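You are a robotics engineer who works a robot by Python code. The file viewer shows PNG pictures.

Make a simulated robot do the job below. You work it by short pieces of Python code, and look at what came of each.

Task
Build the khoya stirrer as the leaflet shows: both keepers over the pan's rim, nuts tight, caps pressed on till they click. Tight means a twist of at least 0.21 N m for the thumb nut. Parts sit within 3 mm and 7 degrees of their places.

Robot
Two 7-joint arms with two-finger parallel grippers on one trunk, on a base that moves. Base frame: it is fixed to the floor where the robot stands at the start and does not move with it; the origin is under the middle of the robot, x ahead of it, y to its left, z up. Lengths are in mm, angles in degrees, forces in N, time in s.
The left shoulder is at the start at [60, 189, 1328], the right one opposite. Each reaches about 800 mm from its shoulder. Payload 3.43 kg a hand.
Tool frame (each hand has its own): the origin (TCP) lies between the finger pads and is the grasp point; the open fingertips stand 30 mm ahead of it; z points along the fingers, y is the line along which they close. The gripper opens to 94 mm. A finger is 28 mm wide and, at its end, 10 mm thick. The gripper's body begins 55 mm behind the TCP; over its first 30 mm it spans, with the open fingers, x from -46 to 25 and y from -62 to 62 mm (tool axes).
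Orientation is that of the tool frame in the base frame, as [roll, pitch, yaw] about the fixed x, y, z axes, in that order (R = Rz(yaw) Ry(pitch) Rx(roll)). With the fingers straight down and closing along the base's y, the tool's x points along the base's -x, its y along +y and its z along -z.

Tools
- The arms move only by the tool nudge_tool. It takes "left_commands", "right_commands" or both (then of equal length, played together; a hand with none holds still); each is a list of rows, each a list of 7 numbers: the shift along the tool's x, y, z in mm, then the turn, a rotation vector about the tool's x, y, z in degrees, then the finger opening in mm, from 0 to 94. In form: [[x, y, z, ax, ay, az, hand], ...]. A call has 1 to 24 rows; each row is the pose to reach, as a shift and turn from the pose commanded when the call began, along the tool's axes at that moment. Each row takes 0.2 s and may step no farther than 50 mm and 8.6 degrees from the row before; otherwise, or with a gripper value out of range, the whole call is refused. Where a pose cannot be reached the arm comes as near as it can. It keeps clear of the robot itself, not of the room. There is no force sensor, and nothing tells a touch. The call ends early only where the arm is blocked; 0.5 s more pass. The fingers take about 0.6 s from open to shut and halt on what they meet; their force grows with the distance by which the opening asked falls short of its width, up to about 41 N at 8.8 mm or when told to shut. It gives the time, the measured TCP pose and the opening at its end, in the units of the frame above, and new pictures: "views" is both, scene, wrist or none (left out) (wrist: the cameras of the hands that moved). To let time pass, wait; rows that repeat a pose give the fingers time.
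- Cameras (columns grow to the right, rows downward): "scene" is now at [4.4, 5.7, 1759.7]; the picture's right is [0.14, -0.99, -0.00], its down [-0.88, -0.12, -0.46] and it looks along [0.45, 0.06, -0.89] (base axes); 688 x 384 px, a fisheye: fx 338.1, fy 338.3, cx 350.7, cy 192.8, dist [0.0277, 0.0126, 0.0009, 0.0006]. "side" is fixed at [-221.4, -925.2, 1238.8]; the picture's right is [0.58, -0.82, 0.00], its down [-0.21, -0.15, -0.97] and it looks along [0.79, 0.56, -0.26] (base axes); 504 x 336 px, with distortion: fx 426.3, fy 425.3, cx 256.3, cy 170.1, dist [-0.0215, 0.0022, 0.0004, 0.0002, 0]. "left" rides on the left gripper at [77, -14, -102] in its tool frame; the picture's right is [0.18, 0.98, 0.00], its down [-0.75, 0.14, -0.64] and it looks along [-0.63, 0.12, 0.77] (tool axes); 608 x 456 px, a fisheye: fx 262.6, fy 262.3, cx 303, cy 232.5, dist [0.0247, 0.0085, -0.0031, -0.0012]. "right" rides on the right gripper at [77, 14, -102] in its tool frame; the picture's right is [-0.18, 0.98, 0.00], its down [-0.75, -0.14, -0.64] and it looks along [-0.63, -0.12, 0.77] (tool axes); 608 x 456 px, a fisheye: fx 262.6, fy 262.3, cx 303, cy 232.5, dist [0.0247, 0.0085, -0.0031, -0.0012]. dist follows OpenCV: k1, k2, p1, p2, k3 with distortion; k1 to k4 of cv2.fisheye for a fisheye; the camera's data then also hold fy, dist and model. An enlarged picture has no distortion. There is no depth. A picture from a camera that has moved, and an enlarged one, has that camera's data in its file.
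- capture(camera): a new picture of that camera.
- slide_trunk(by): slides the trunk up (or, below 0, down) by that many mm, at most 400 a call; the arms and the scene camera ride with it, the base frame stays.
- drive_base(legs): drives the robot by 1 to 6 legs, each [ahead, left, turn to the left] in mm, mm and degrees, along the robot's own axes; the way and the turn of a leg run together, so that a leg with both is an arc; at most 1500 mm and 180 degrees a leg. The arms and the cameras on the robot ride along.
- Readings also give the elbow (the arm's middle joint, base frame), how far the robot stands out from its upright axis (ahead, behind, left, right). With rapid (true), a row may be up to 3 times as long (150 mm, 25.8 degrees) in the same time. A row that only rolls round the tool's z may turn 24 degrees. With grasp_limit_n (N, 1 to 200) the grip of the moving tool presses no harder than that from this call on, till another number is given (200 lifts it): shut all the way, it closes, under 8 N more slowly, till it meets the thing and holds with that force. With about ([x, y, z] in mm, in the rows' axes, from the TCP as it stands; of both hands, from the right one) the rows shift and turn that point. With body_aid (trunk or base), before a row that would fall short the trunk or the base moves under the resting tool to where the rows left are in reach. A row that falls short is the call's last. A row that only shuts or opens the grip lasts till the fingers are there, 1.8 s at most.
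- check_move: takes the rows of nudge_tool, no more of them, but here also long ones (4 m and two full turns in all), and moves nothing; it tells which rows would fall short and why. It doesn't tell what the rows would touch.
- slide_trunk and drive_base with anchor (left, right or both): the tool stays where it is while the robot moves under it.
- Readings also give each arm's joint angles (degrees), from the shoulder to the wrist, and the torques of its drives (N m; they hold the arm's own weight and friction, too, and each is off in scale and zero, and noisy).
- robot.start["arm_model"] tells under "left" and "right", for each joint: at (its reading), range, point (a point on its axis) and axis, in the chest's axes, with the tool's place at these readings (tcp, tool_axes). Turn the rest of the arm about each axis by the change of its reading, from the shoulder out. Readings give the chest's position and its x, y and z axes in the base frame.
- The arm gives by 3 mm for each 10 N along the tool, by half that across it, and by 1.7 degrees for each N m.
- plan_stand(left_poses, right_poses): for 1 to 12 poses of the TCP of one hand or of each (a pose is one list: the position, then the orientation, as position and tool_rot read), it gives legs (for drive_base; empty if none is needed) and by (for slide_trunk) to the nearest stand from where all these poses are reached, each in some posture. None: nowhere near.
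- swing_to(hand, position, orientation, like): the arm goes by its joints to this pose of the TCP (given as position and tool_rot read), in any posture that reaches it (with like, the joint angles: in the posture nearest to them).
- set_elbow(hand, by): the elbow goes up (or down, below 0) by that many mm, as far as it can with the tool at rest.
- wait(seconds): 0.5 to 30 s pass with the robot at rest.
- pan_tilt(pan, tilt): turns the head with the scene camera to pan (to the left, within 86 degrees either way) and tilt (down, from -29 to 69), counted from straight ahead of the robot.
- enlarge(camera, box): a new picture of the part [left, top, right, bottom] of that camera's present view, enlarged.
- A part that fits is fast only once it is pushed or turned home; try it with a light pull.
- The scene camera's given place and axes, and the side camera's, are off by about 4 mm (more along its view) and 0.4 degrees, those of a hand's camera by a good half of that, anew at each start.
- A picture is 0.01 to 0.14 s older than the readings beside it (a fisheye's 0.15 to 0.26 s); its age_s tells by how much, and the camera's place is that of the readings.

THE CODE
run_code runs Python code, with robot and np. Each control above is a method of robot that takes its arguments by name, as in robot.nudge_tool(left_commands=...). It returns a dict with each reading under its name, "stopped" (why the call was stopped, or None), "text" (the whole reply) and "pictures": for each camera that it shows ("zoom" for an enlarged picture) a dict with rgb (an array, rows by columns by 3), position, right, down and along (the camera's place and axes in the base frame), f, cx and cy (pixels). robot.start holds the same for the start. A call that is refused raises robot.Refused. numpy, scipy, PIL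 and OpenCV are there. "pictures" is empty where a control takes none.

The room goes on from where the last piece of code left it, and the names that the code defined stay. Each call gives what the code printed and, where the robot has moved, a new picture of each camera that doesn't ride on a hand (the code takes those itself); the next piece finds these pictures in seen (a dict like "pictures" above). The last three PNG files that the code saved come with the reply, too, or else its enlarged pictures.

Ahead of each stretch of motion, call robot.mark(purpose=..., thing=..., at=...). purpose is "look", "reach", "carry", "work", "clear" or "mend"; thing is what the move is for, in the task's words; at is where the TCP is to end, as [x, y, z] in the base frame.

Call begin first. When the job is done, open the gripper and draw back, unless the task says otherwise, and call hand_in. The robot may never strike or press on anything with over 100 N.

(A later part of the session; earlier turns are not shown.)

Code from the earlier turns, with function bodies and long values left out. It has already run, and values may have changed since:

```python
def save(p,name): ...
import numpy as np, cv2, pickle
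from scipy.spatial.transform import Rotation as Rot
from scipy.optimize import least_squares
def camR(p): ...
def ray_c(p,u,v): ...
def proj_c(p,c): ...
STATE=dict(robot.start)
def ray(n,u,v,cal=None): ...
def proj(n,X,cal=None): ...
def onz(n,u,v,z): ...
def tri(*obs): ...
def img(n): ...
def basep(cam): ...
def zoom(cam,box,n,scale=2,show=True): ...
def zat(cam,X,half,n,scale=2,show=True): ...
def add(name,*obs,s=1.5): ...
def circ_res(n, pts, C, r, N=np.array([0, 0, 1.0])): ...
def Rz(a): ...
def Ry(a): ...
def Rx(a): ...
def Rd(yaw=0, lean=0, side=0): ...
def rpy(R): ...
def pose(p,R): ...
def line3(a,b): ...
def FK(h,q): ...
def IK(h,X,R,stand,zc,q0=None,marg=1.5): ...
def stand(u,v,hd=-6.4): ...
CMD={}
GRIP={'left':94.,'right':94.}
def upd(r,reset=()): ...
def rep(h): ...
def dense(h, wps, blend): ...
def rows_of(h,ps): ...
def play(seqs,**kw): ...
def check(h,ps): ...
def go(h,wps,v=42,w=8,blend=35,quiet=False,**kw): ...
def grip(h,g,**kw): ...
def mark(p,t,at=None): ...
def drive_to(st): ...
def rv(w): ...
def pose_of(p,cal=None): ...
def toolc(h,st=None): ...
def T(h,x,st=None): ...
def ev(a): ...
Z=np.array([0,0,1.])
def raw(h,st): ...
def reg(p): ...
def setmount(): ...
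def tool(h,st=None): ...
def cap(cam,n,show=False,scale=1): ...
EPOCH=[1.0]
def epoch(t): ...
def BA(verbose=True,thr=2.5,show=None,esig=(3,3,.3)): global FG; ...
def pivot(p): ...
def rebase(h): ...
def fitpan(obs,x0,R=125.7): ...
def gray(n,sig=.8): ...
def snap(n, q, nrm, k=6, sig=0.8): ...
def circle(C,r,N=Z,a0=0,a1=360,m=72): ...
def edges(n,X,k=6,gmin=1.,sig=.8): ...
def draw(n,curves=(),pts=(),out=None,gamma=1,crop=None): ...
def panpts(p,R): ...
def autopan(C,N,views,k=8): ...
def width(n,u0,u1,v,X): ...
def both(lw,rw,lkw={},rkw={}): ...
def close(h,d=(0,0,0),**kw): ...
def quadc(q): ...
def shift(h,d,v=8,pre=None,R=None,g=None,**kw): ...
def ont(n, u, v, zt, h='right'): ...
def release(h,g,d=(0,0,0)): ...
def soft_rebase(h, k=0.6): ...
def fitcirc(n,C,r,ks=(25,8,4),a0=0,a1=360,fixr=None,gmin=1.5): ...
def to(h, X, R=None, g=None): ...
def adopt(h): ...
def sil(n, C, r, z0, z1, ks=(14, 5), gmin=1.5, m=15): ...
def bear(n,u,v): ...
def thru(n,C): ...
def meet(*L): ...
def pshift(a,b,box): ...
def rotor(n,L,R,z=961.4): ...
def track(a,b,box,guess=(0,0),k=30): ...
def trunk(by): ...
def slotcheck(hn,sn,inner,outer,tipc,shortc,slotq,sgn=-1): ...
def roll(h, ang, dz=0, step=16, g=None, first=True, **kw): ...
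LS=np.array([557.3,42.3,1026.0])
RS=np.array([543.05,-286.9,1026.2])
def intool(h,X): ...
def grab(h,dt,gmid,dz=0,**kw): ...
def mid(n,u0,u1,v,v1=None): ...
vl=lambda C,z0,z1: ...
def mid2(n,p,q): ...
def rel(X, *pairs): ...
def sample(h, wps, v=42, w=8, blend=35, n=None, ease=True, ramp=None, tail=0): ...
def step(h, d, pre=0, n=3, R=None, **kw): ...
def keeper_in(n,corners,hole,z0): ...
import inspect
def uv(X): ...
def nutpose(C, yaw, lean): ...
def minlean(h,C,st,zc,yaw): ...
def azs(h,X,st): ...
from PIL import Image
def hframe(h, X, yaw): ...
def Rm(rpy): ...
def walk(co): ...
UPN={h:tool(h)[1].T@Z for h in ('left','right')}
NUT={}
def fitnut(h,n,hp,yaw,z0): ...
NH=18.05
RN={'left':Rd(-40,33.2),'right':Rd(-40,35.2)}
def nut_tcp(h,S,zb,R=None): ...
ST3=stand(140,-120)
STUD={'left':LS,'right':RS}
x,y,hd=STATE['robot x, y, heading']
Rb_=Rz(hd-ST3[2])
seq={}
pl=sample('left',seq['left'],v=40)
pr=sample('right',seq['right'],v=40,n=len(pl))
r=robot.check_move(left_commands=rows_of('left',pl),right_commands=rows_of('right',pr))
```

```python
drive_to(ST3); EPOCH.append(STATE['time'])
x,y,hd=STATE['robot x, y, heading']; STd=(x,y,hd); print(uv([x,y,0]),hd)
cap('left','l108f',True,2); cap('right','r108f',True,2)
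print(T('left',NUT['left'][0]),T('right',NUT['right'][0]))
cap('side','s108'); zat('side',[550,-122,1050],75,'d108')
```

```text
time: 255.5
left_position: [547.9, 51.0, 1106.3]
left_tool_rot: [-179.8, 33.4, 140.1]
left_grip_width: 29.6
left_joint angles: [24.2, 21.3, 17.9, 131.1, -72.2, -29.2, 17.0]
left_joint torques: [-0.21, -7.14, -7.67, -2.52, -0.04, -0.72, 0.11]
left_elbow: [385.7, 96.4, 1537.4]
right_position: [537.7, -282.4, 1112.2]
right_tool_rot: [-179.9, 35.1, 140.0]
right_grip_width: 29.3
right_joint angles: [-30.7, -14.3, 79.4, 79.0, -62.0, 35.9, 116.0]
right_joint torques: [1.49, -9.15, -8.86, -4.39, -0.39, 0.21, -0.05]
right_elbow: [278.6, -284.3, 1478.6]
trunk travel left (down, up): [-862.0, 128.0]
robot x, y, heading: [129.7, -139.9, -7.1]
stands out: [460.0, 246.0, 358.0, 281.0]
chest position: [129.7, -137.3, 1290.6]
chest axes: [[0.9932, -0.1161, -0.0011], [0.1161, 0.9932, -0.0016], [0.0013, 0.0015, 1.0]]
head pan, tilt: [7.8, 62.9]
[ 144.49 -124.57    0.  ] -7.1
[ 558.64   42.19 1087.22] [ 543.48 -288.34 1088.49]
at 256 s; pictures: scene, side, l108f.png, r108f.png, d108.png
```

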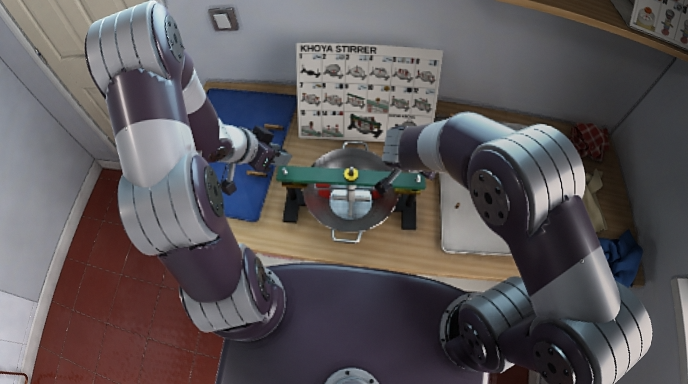

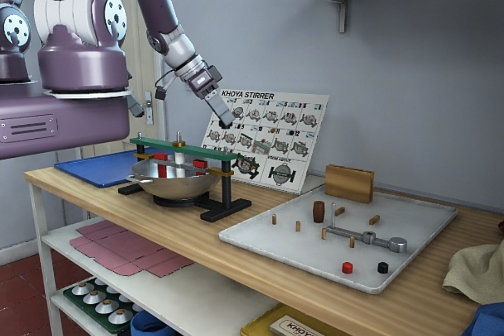

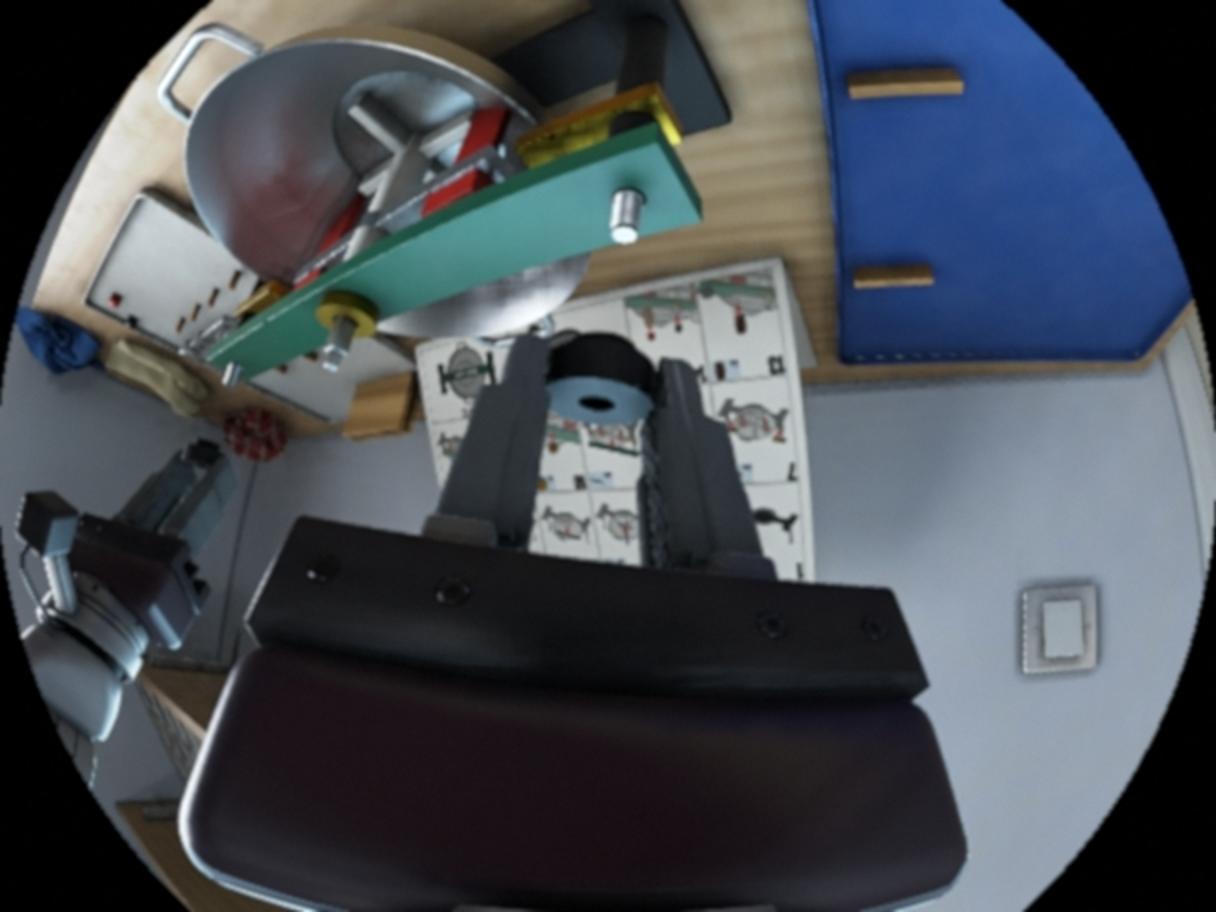

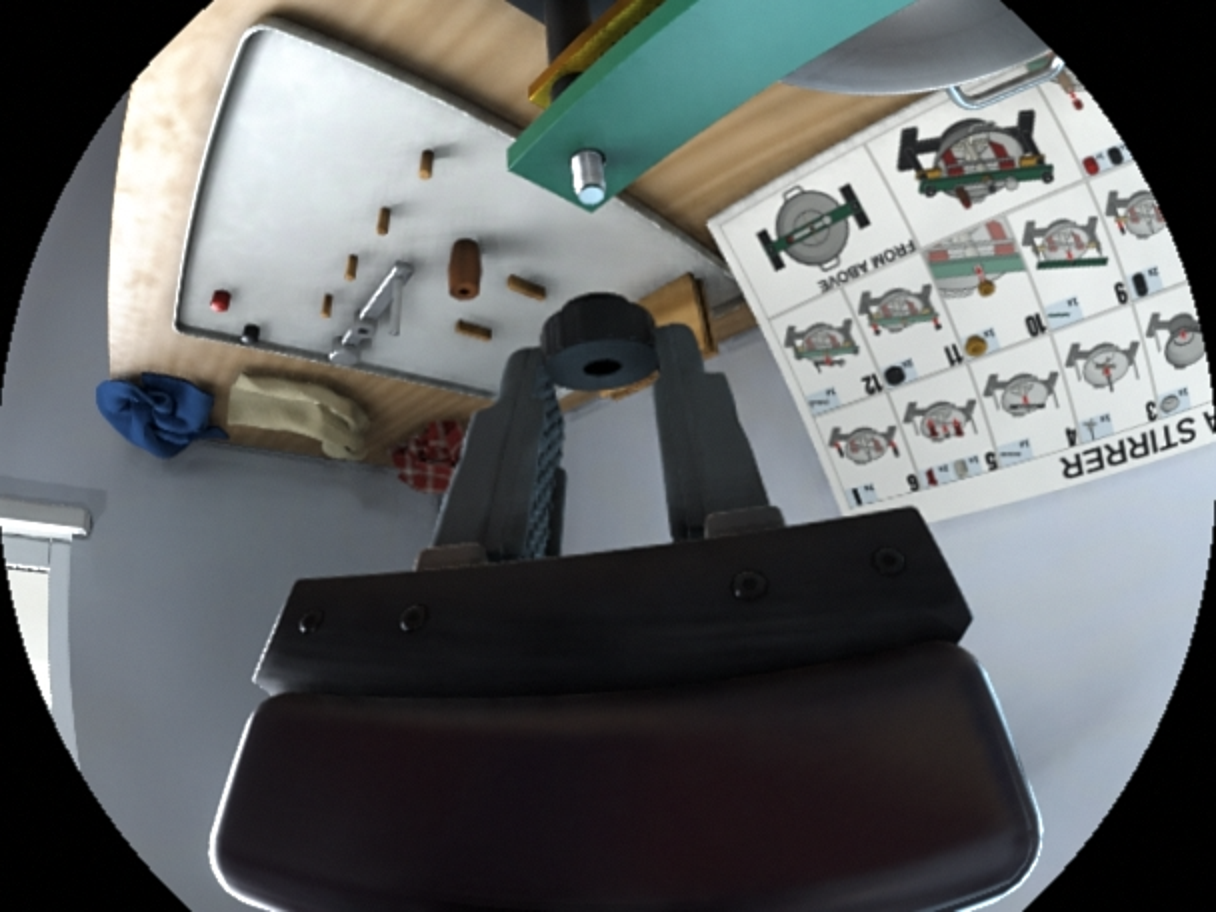

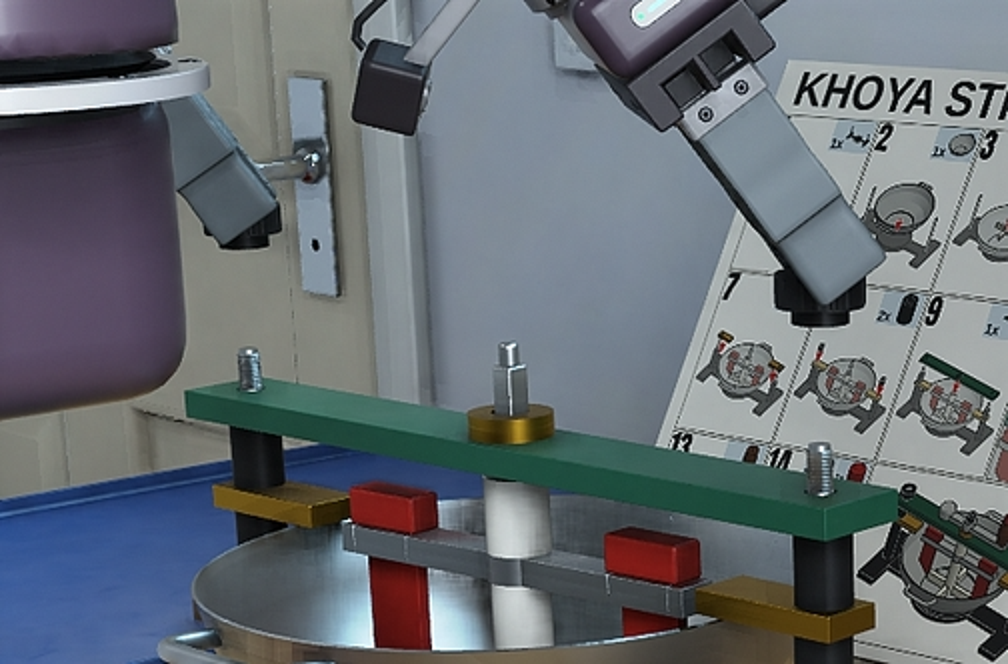

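```python
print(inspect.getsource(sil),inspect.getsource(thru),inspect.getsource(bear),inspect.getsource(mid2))
zat('side',LS+[0,0,25],24,'dl109'); zat('side',RS+[0,0,25],28,'dr109')
zat('left',LS+[0,0,25],80,'l109',show=False); zat('right',RS+[0,0,25],80,'r109',show=False)
def two(a,b,name):
    A,B=img(a),img(b); im=Image.new('RGB',(A.width+B.width,max(A.height,B.height))); im.paste(A,(0,0)); im.paste(B,(A.width,0)); im.save(name+'.png')
two('l109','r109','lr109')
```

```text
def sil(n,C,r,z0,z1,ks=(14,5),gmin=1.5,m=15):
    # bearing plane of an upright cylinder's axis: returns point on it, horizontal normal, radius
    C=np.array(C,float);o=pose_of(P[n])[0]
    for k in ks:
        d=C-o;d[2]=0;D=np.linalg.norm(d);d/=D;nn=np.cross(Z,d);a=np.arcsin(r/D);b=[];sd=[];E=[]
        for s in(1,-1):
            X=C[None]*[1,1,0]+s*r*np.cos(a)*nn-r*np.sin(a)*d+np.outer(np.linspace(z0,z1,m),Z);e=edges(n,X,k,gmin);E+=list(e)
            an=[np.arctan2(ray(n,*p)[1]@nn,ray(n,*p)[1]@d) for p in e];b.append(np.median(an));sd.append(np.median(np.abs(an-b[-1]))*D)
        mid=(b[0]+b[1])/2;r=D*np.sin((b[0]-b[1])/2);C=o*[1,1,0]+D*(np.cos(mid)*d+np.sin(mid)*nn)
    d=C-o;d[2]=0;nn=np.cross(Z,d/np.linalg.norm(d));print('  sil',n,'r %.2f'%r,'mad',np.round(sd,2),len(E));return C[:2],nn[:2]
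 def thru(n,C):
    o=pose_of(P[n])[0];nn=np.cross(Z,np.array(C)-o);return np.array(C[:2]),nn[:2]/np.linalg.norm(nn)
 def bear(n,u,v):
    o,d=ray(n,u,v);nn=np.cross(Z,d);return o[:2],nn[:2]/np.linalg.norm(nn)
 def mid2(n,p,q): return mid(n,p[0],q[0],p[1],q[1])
at 256 s; pictures: dl109.png, dr109.png
```

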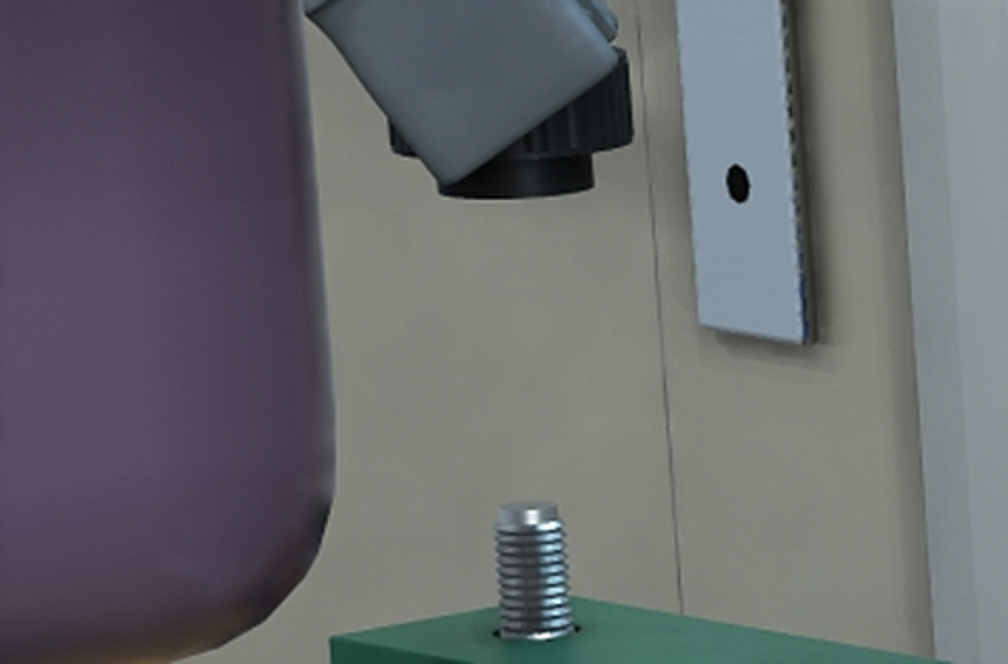

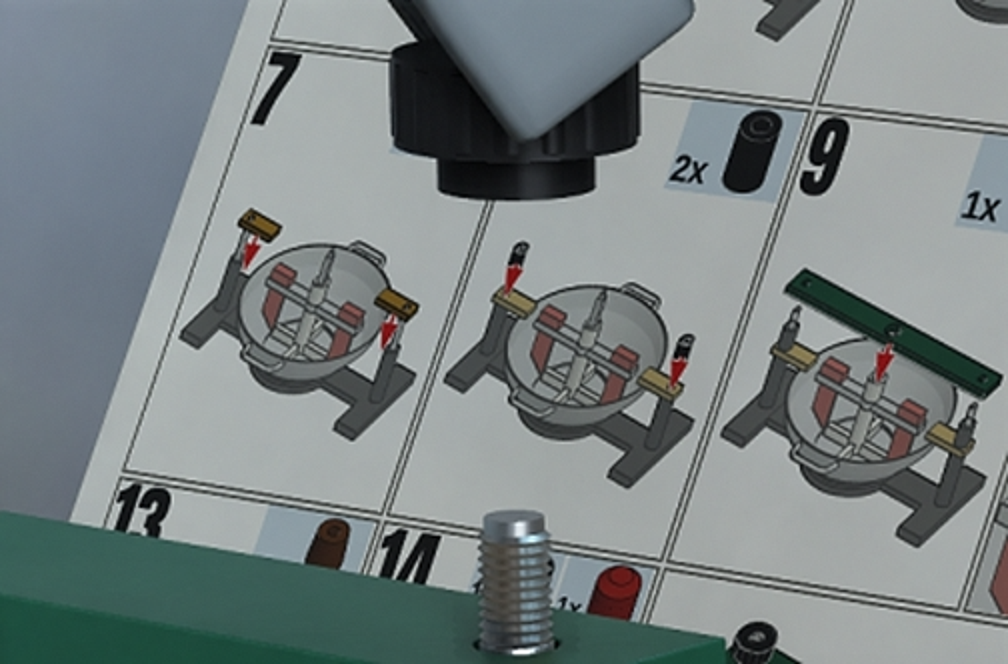

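```python
def nutoff(h,nh,nd,zs=1026):
    S=STUD[h]; Nt_=T(h,NUT[h][0])
    sh=sil(nh,S,3.85,zs-2.6,zs-.6,ks=(30,10,5),m=9); sd=sil(nd,S,3.85,zs-2.6,zs-.6,ks=(20,8,4),m=9)
    return sh,sd
img('l109').save('l109.png'); img('r109').save('r109.png')
# side: hub bottom centres and stud tip centres by hand
for h,nd,hub,tip in (('left','dl109',(516,186),(527,507)),('right','dr109',(516.5,187),(513.5,516))):
    S=STUD[h]; lh=bear(nd,*hub); lt=bear(nd,*tip)
    print(h,'side offset',(lt[0]-S[:2])@lt[1]-(lh[0]-S[:2])@lh[1],lt[1])
    o,d=ray(nd,*hub); D=np.linalg.norm((S-o)[:2]); o2,d2=ray(nd,*tip)
    print('  z hub',o[2]+d[2]/np.linalg.norm(d[:2])*D,'z tip',o2[2]+d2[2]/np.linalg.norm(d2[:2])*D,'model',T(h,NUT[h][0])[2]-NH)
print(proj('l109',LS),proj('r109',RS))
```

```text
left side offset 1.9069666329707808 [-0.78  0.63]
  z hub 1070.5011111863957 z tip 1026.2909736940933 model 1069.1734465278787
right side offset 1.5025570084717694 [-0.64  0.77]
  z hub 1070.2532245607113 z tip 1026.1598672848586 model 1070.4375208994313
[633.9  469.11] [594.84 489.67]
at 256 s; pictures: l109.png, r109.png
```

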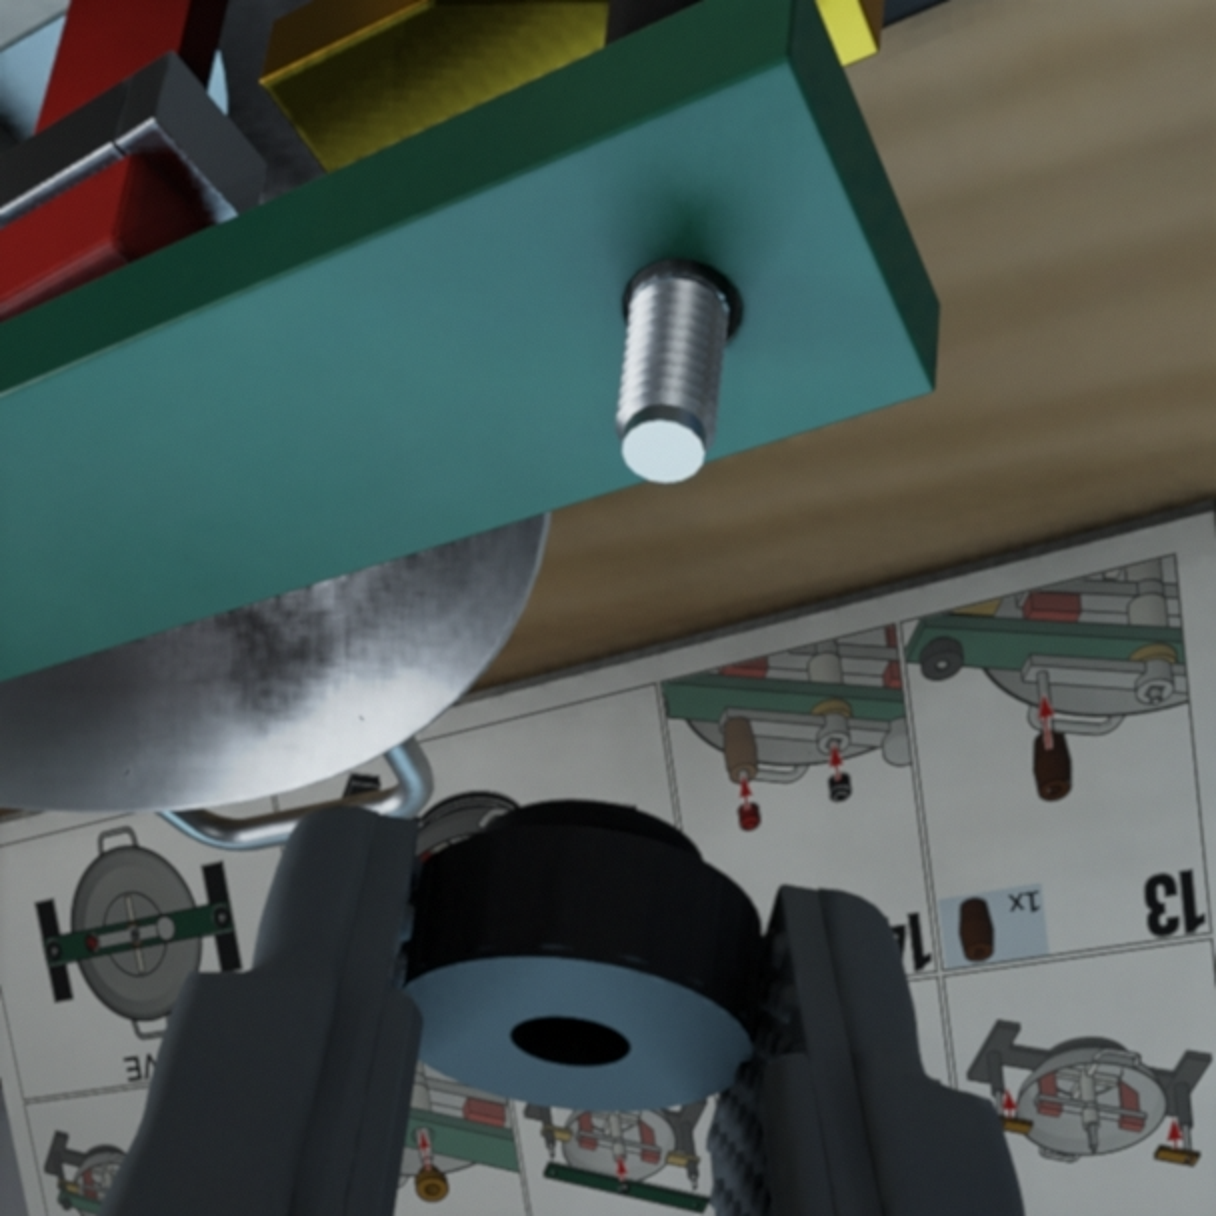

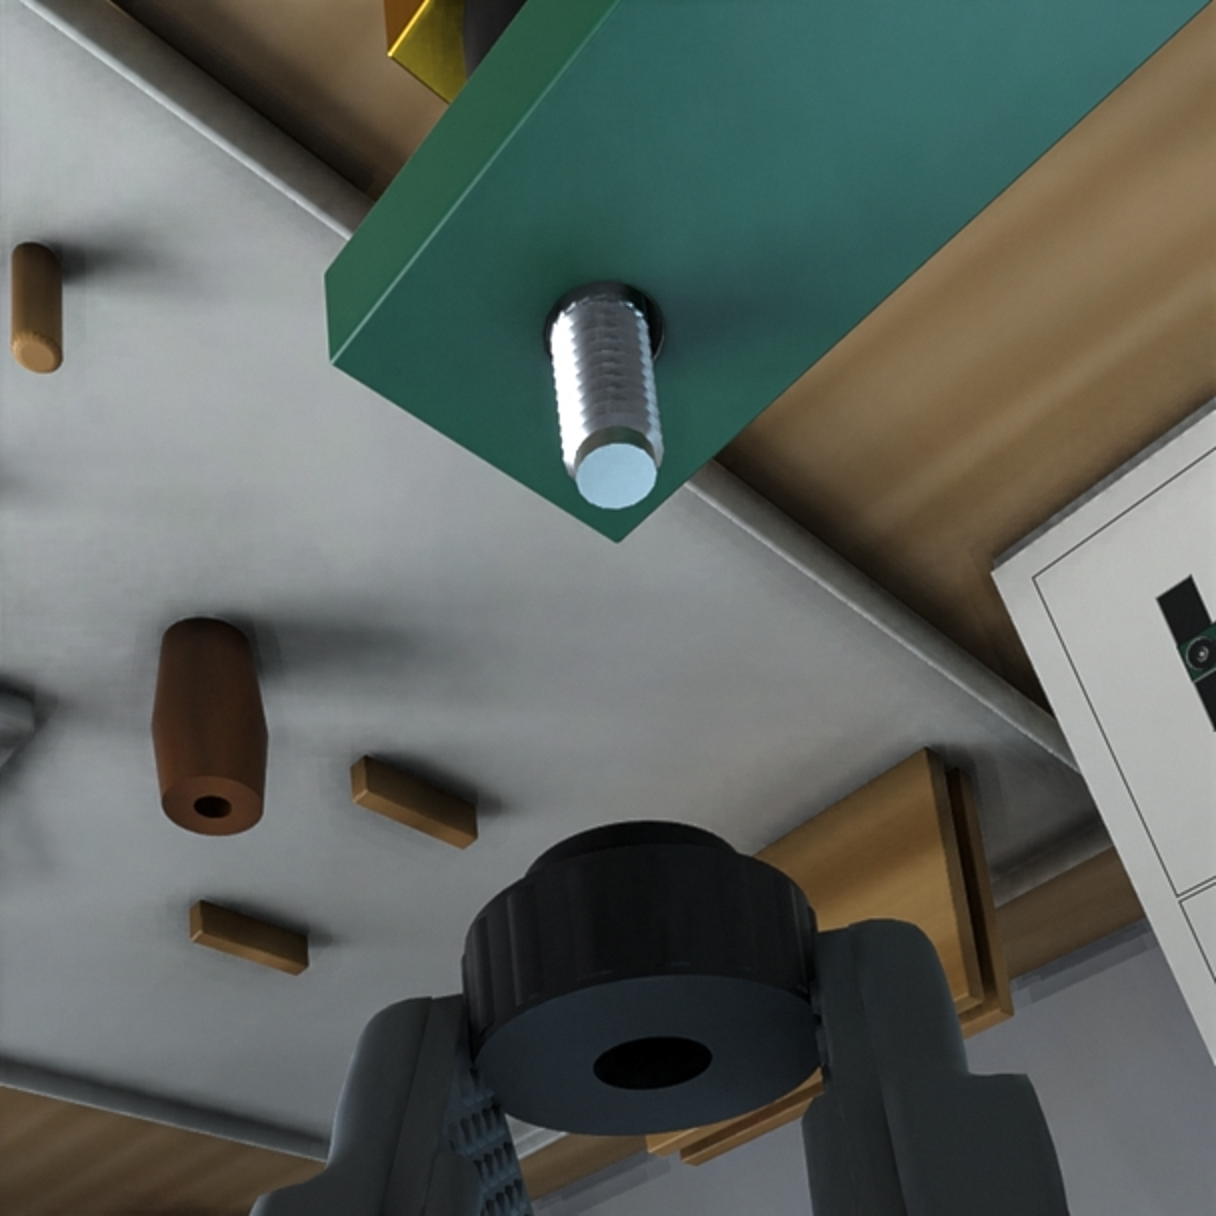

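```python
dL=rel(LS,(bear('dl109',516,186),bear('dl109',527,507)),(bear('l109',570,1041),bear('l109',663,451)))
dR=rel(RS,(bear('dr109',516.5,187),bear('dr109',513.5,516)),(bear('r109',652,1062),bear('r109',616,475)))
def step2(dd,n=5,pre=None,**kw):
    f={2:[.8,1],3:[.6,.97,1],4:[.4,.85,.99,1],5:[.3,.65,.92,.995,1]}[n]; seq={}
    lat=any(np.any(np.array(d)[:2]) for d in dd.values())
    for h,d in dd.items():
        c,R=CMD[h]; d=np.array(d,float); p0=0 if pre is None else pre
        seq[h]=([(c+np.r_[d[:2],p0],R,GRIP[h])] if lat else [])+[(c+np.r_[d[:2],p0+(d[2]-p0)*x],R,GRIP[h]) for x in f]
    ok=play(seq,**kw)
    for h in dd: rep(h)
    return ok
def nutpics(k,half=20,hh=60,dz=8):
    cap('side','s%d'%k); zat('side',LS+[0,0,dz],half,'dl%d'%k,show=False); zat('side',RS+[0,0,dz],half*1.18,'dr%d'%k,show=False)
    zat('left',LS+[0,0,dz],hh,'l%d'%k,show=False); zat('right',RS+[0,0,dz],hh,'r%d'%k,show=False)
    A,B=img('dl%d'%k),img('dr%d'%k); im=Image.new('RGB',(1008,1328)); im.paste(A,(0,0)); im.paste(B,(0,664)); im.save('d%d.png'%k)
    img('l%d'%k).save('l%d.png'%k); img('r%d'%k).save('r%d.png'%k)
mark('carry','thumb nuts',nut_tcp('right',RS,1031))
step2({'left':np.r_[.9*dL,-39],'right':np.r_[.9*dR,-39]},n=5,pre=-4)
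nutpics(110)
```

```text
offsets [1.91 2.03] -> shift [-0.29  2.67] res [-0.  0.]
offsets [1.5  3.01] -> shift [1.27 3.01] res [ 0. -0.]
left t=257.2 pos [ 547.92   51.73 1068.56] rot [-180.0, 33.3, 140.1] grip 29.6 err [-0.01 -1.6   2.09] [ 0.05 -0.03 -0.08] stopped None
   q [24.8, 25.9, 25.2, 125.5, -62.8, -31.7, 5.5] tq [-0.15, -7.48, -7.68, -2.1, -0.08, -0.62, 0.09] chest [130.5, -137.7, 1291.0]
right t=257.2 pos [ 538.95 -280.7  1073.29] rot [-180.0, 35.1, 140.0] grip 29.3 err [ 1.53 -1.29  0.01] [-0.01 -0.06  0.09] stopped None
   q [-31.1, -5.2, 78.7, 77.5, -71.1, 33.3, 127.5] tq [1.58, -9.71, -8.65, -4.12, -0.24, 0.18, -0.05] chest [130.5, -137.7, 1291.0]
at 257 s; pictures: scene, side, d110.png, l110.png, r110.png
```

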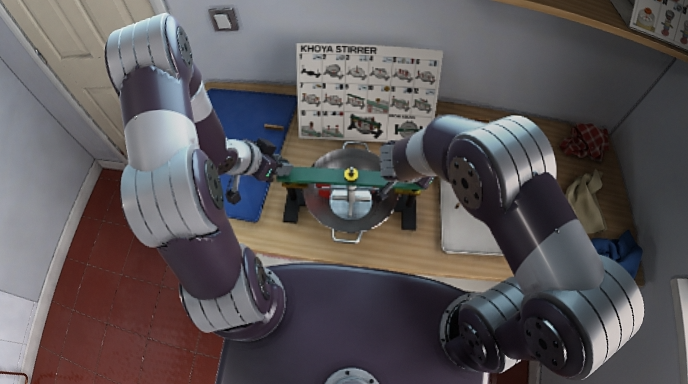

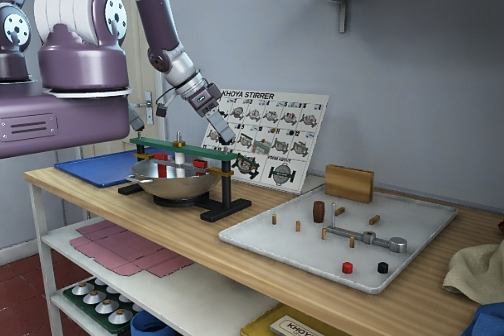

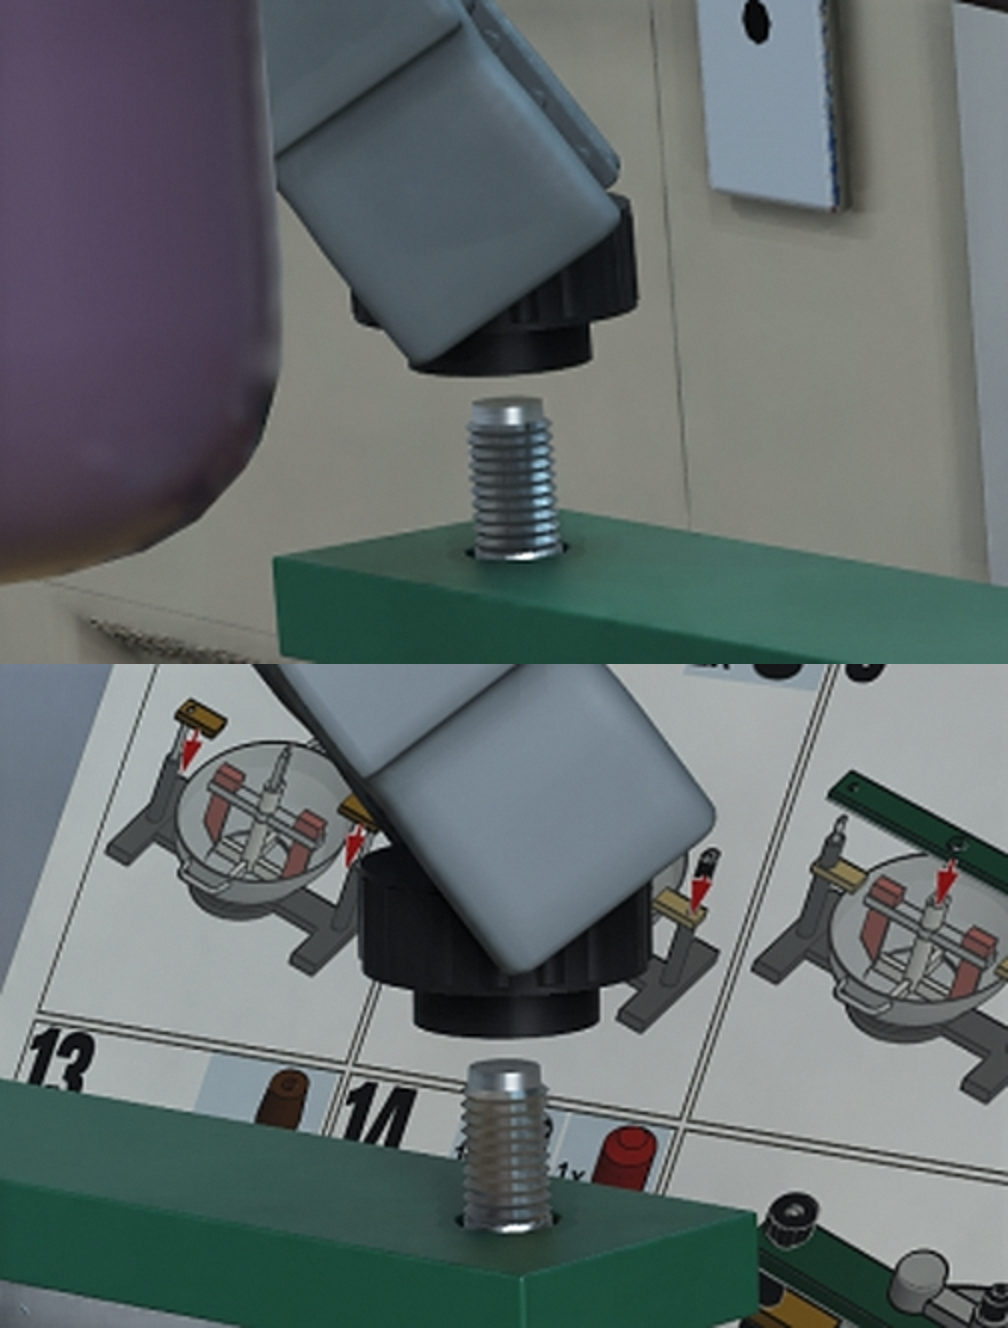

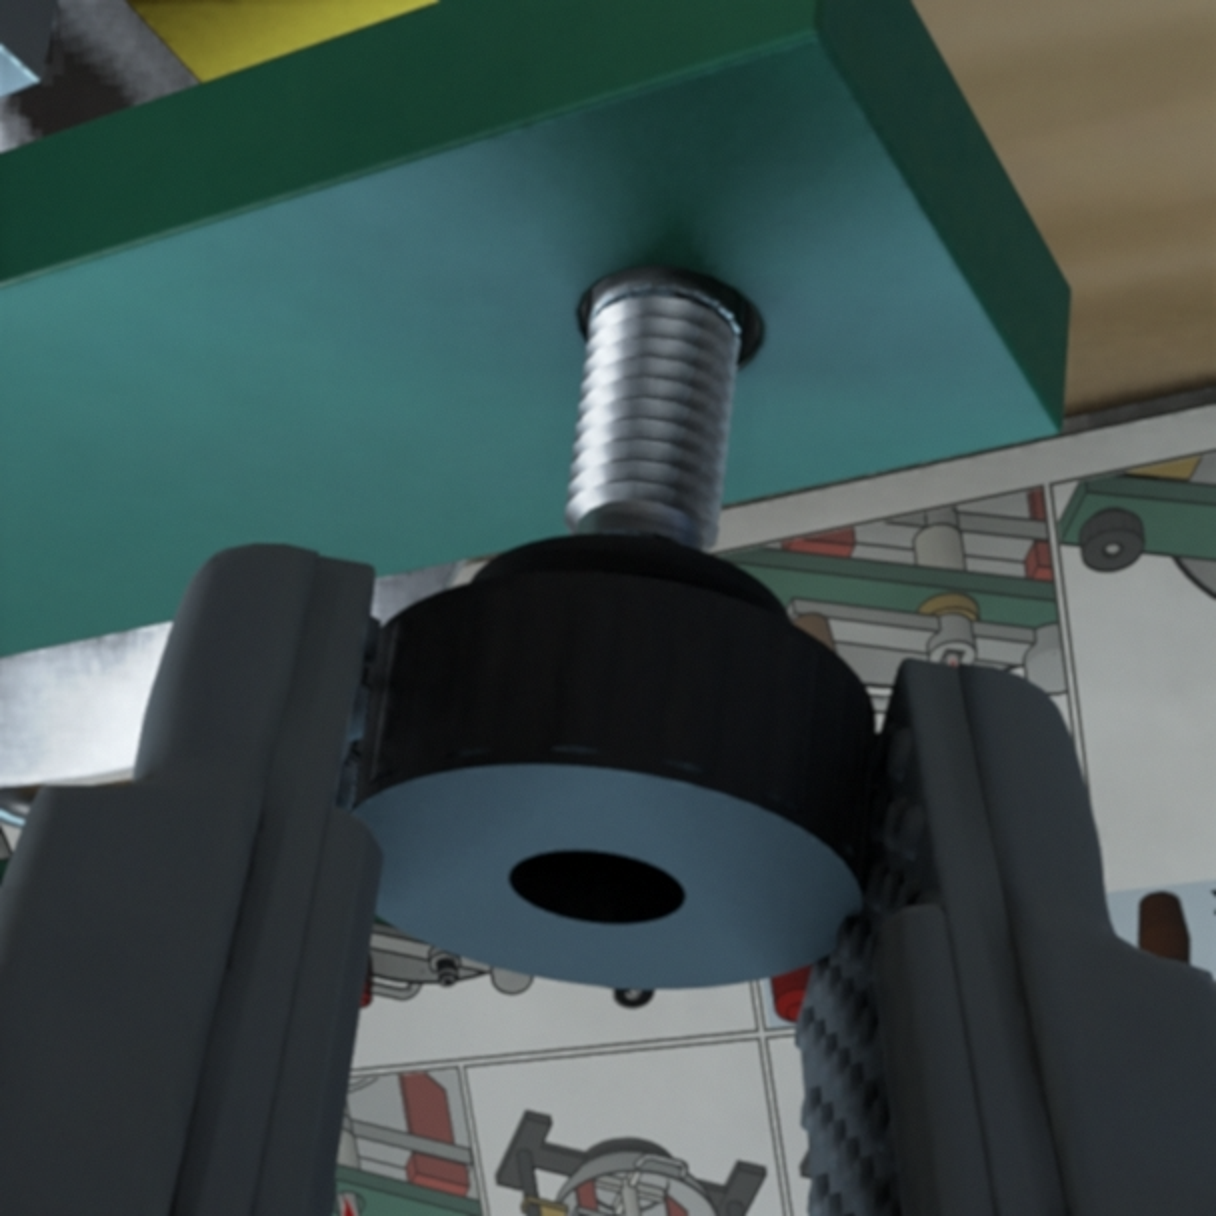

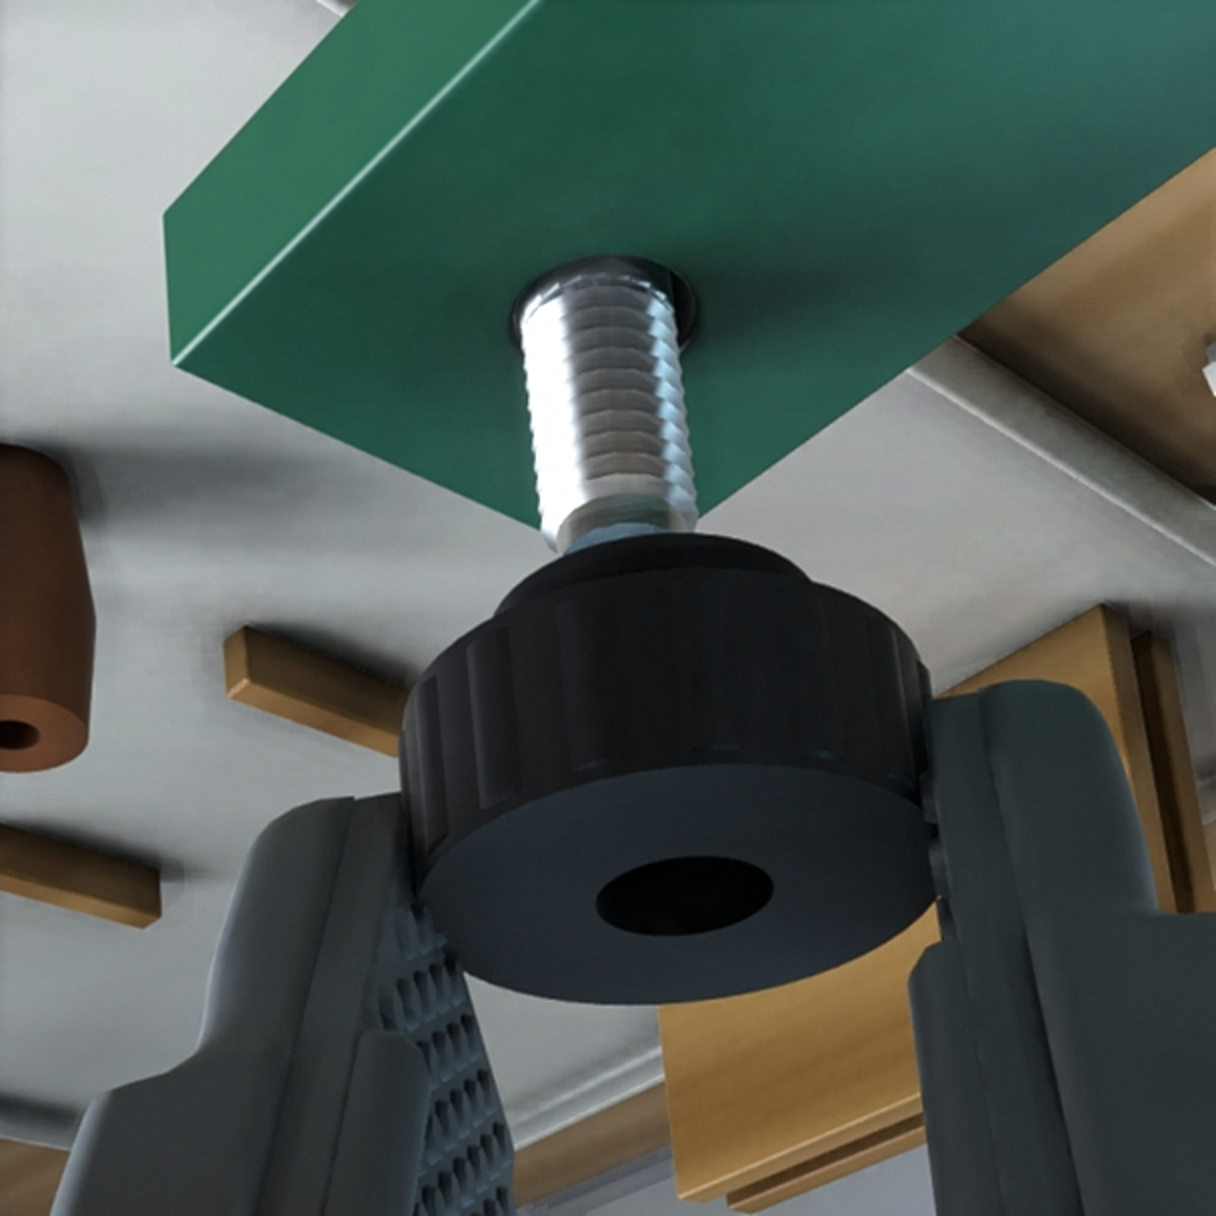

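```python
dL=rel(LS,(bear('dl110',501,360),bear('dl110',507.5,403)),(bear('l110',597,886),bear('l110',643,528)))
dR=rel(RS,(bear('dr110',506.5,356),bear('dr110',504.5,402)),(bear('r110',685,895),bear('r110',618,515)))
step2({'left':np.r_[.85*dL,-7.3],'right':np.r_[.85*dR,-7.3]},n=4)
nutpics(111)
```

```text
offsets [-0.35  0.16] -> shift [ 0.38 -0.07] res [ 0. -0.]
offsets [ 0.35 -1.46] -> shift [-1.37 -0.68] res [-0.  0.]
left t=258.4 pos [ 548.1    52.35 1061.89] rot [-180.0, 33.5, 139.9] grip 29.8 err [-0.15 -0.92  2.72] [ 0.07 -0.23  0.04] stopped None
   q [24.9, 26.5, 26.1, 124.7, -61.7, -32.3, 4.1] tq [-0.63, -6.62, -5.54, -1.15, -0.05, 0.07, 0.08] chest [130.3, -137.7, 1291.1]
right t=258.4 pos [ 537.94 -280.95 1066.07] rot [-180.0, 35.1, 140.0] grip 29.3 err [ 1.69 -0.96  0.09] [-0.03 -0.1   0.13] stopped None
   q [-31.1, -4.9, 80.2, 76.6, -72.3, 33.0, 128.8] tq [1.08, -10.35, -8.2, -3.74, -0.32, 0.23, -0.02] chest [130.3, -137.7, 1291.1]
at 258 s; pictures: scene, side, d111.png, l111.png, r111.png
```

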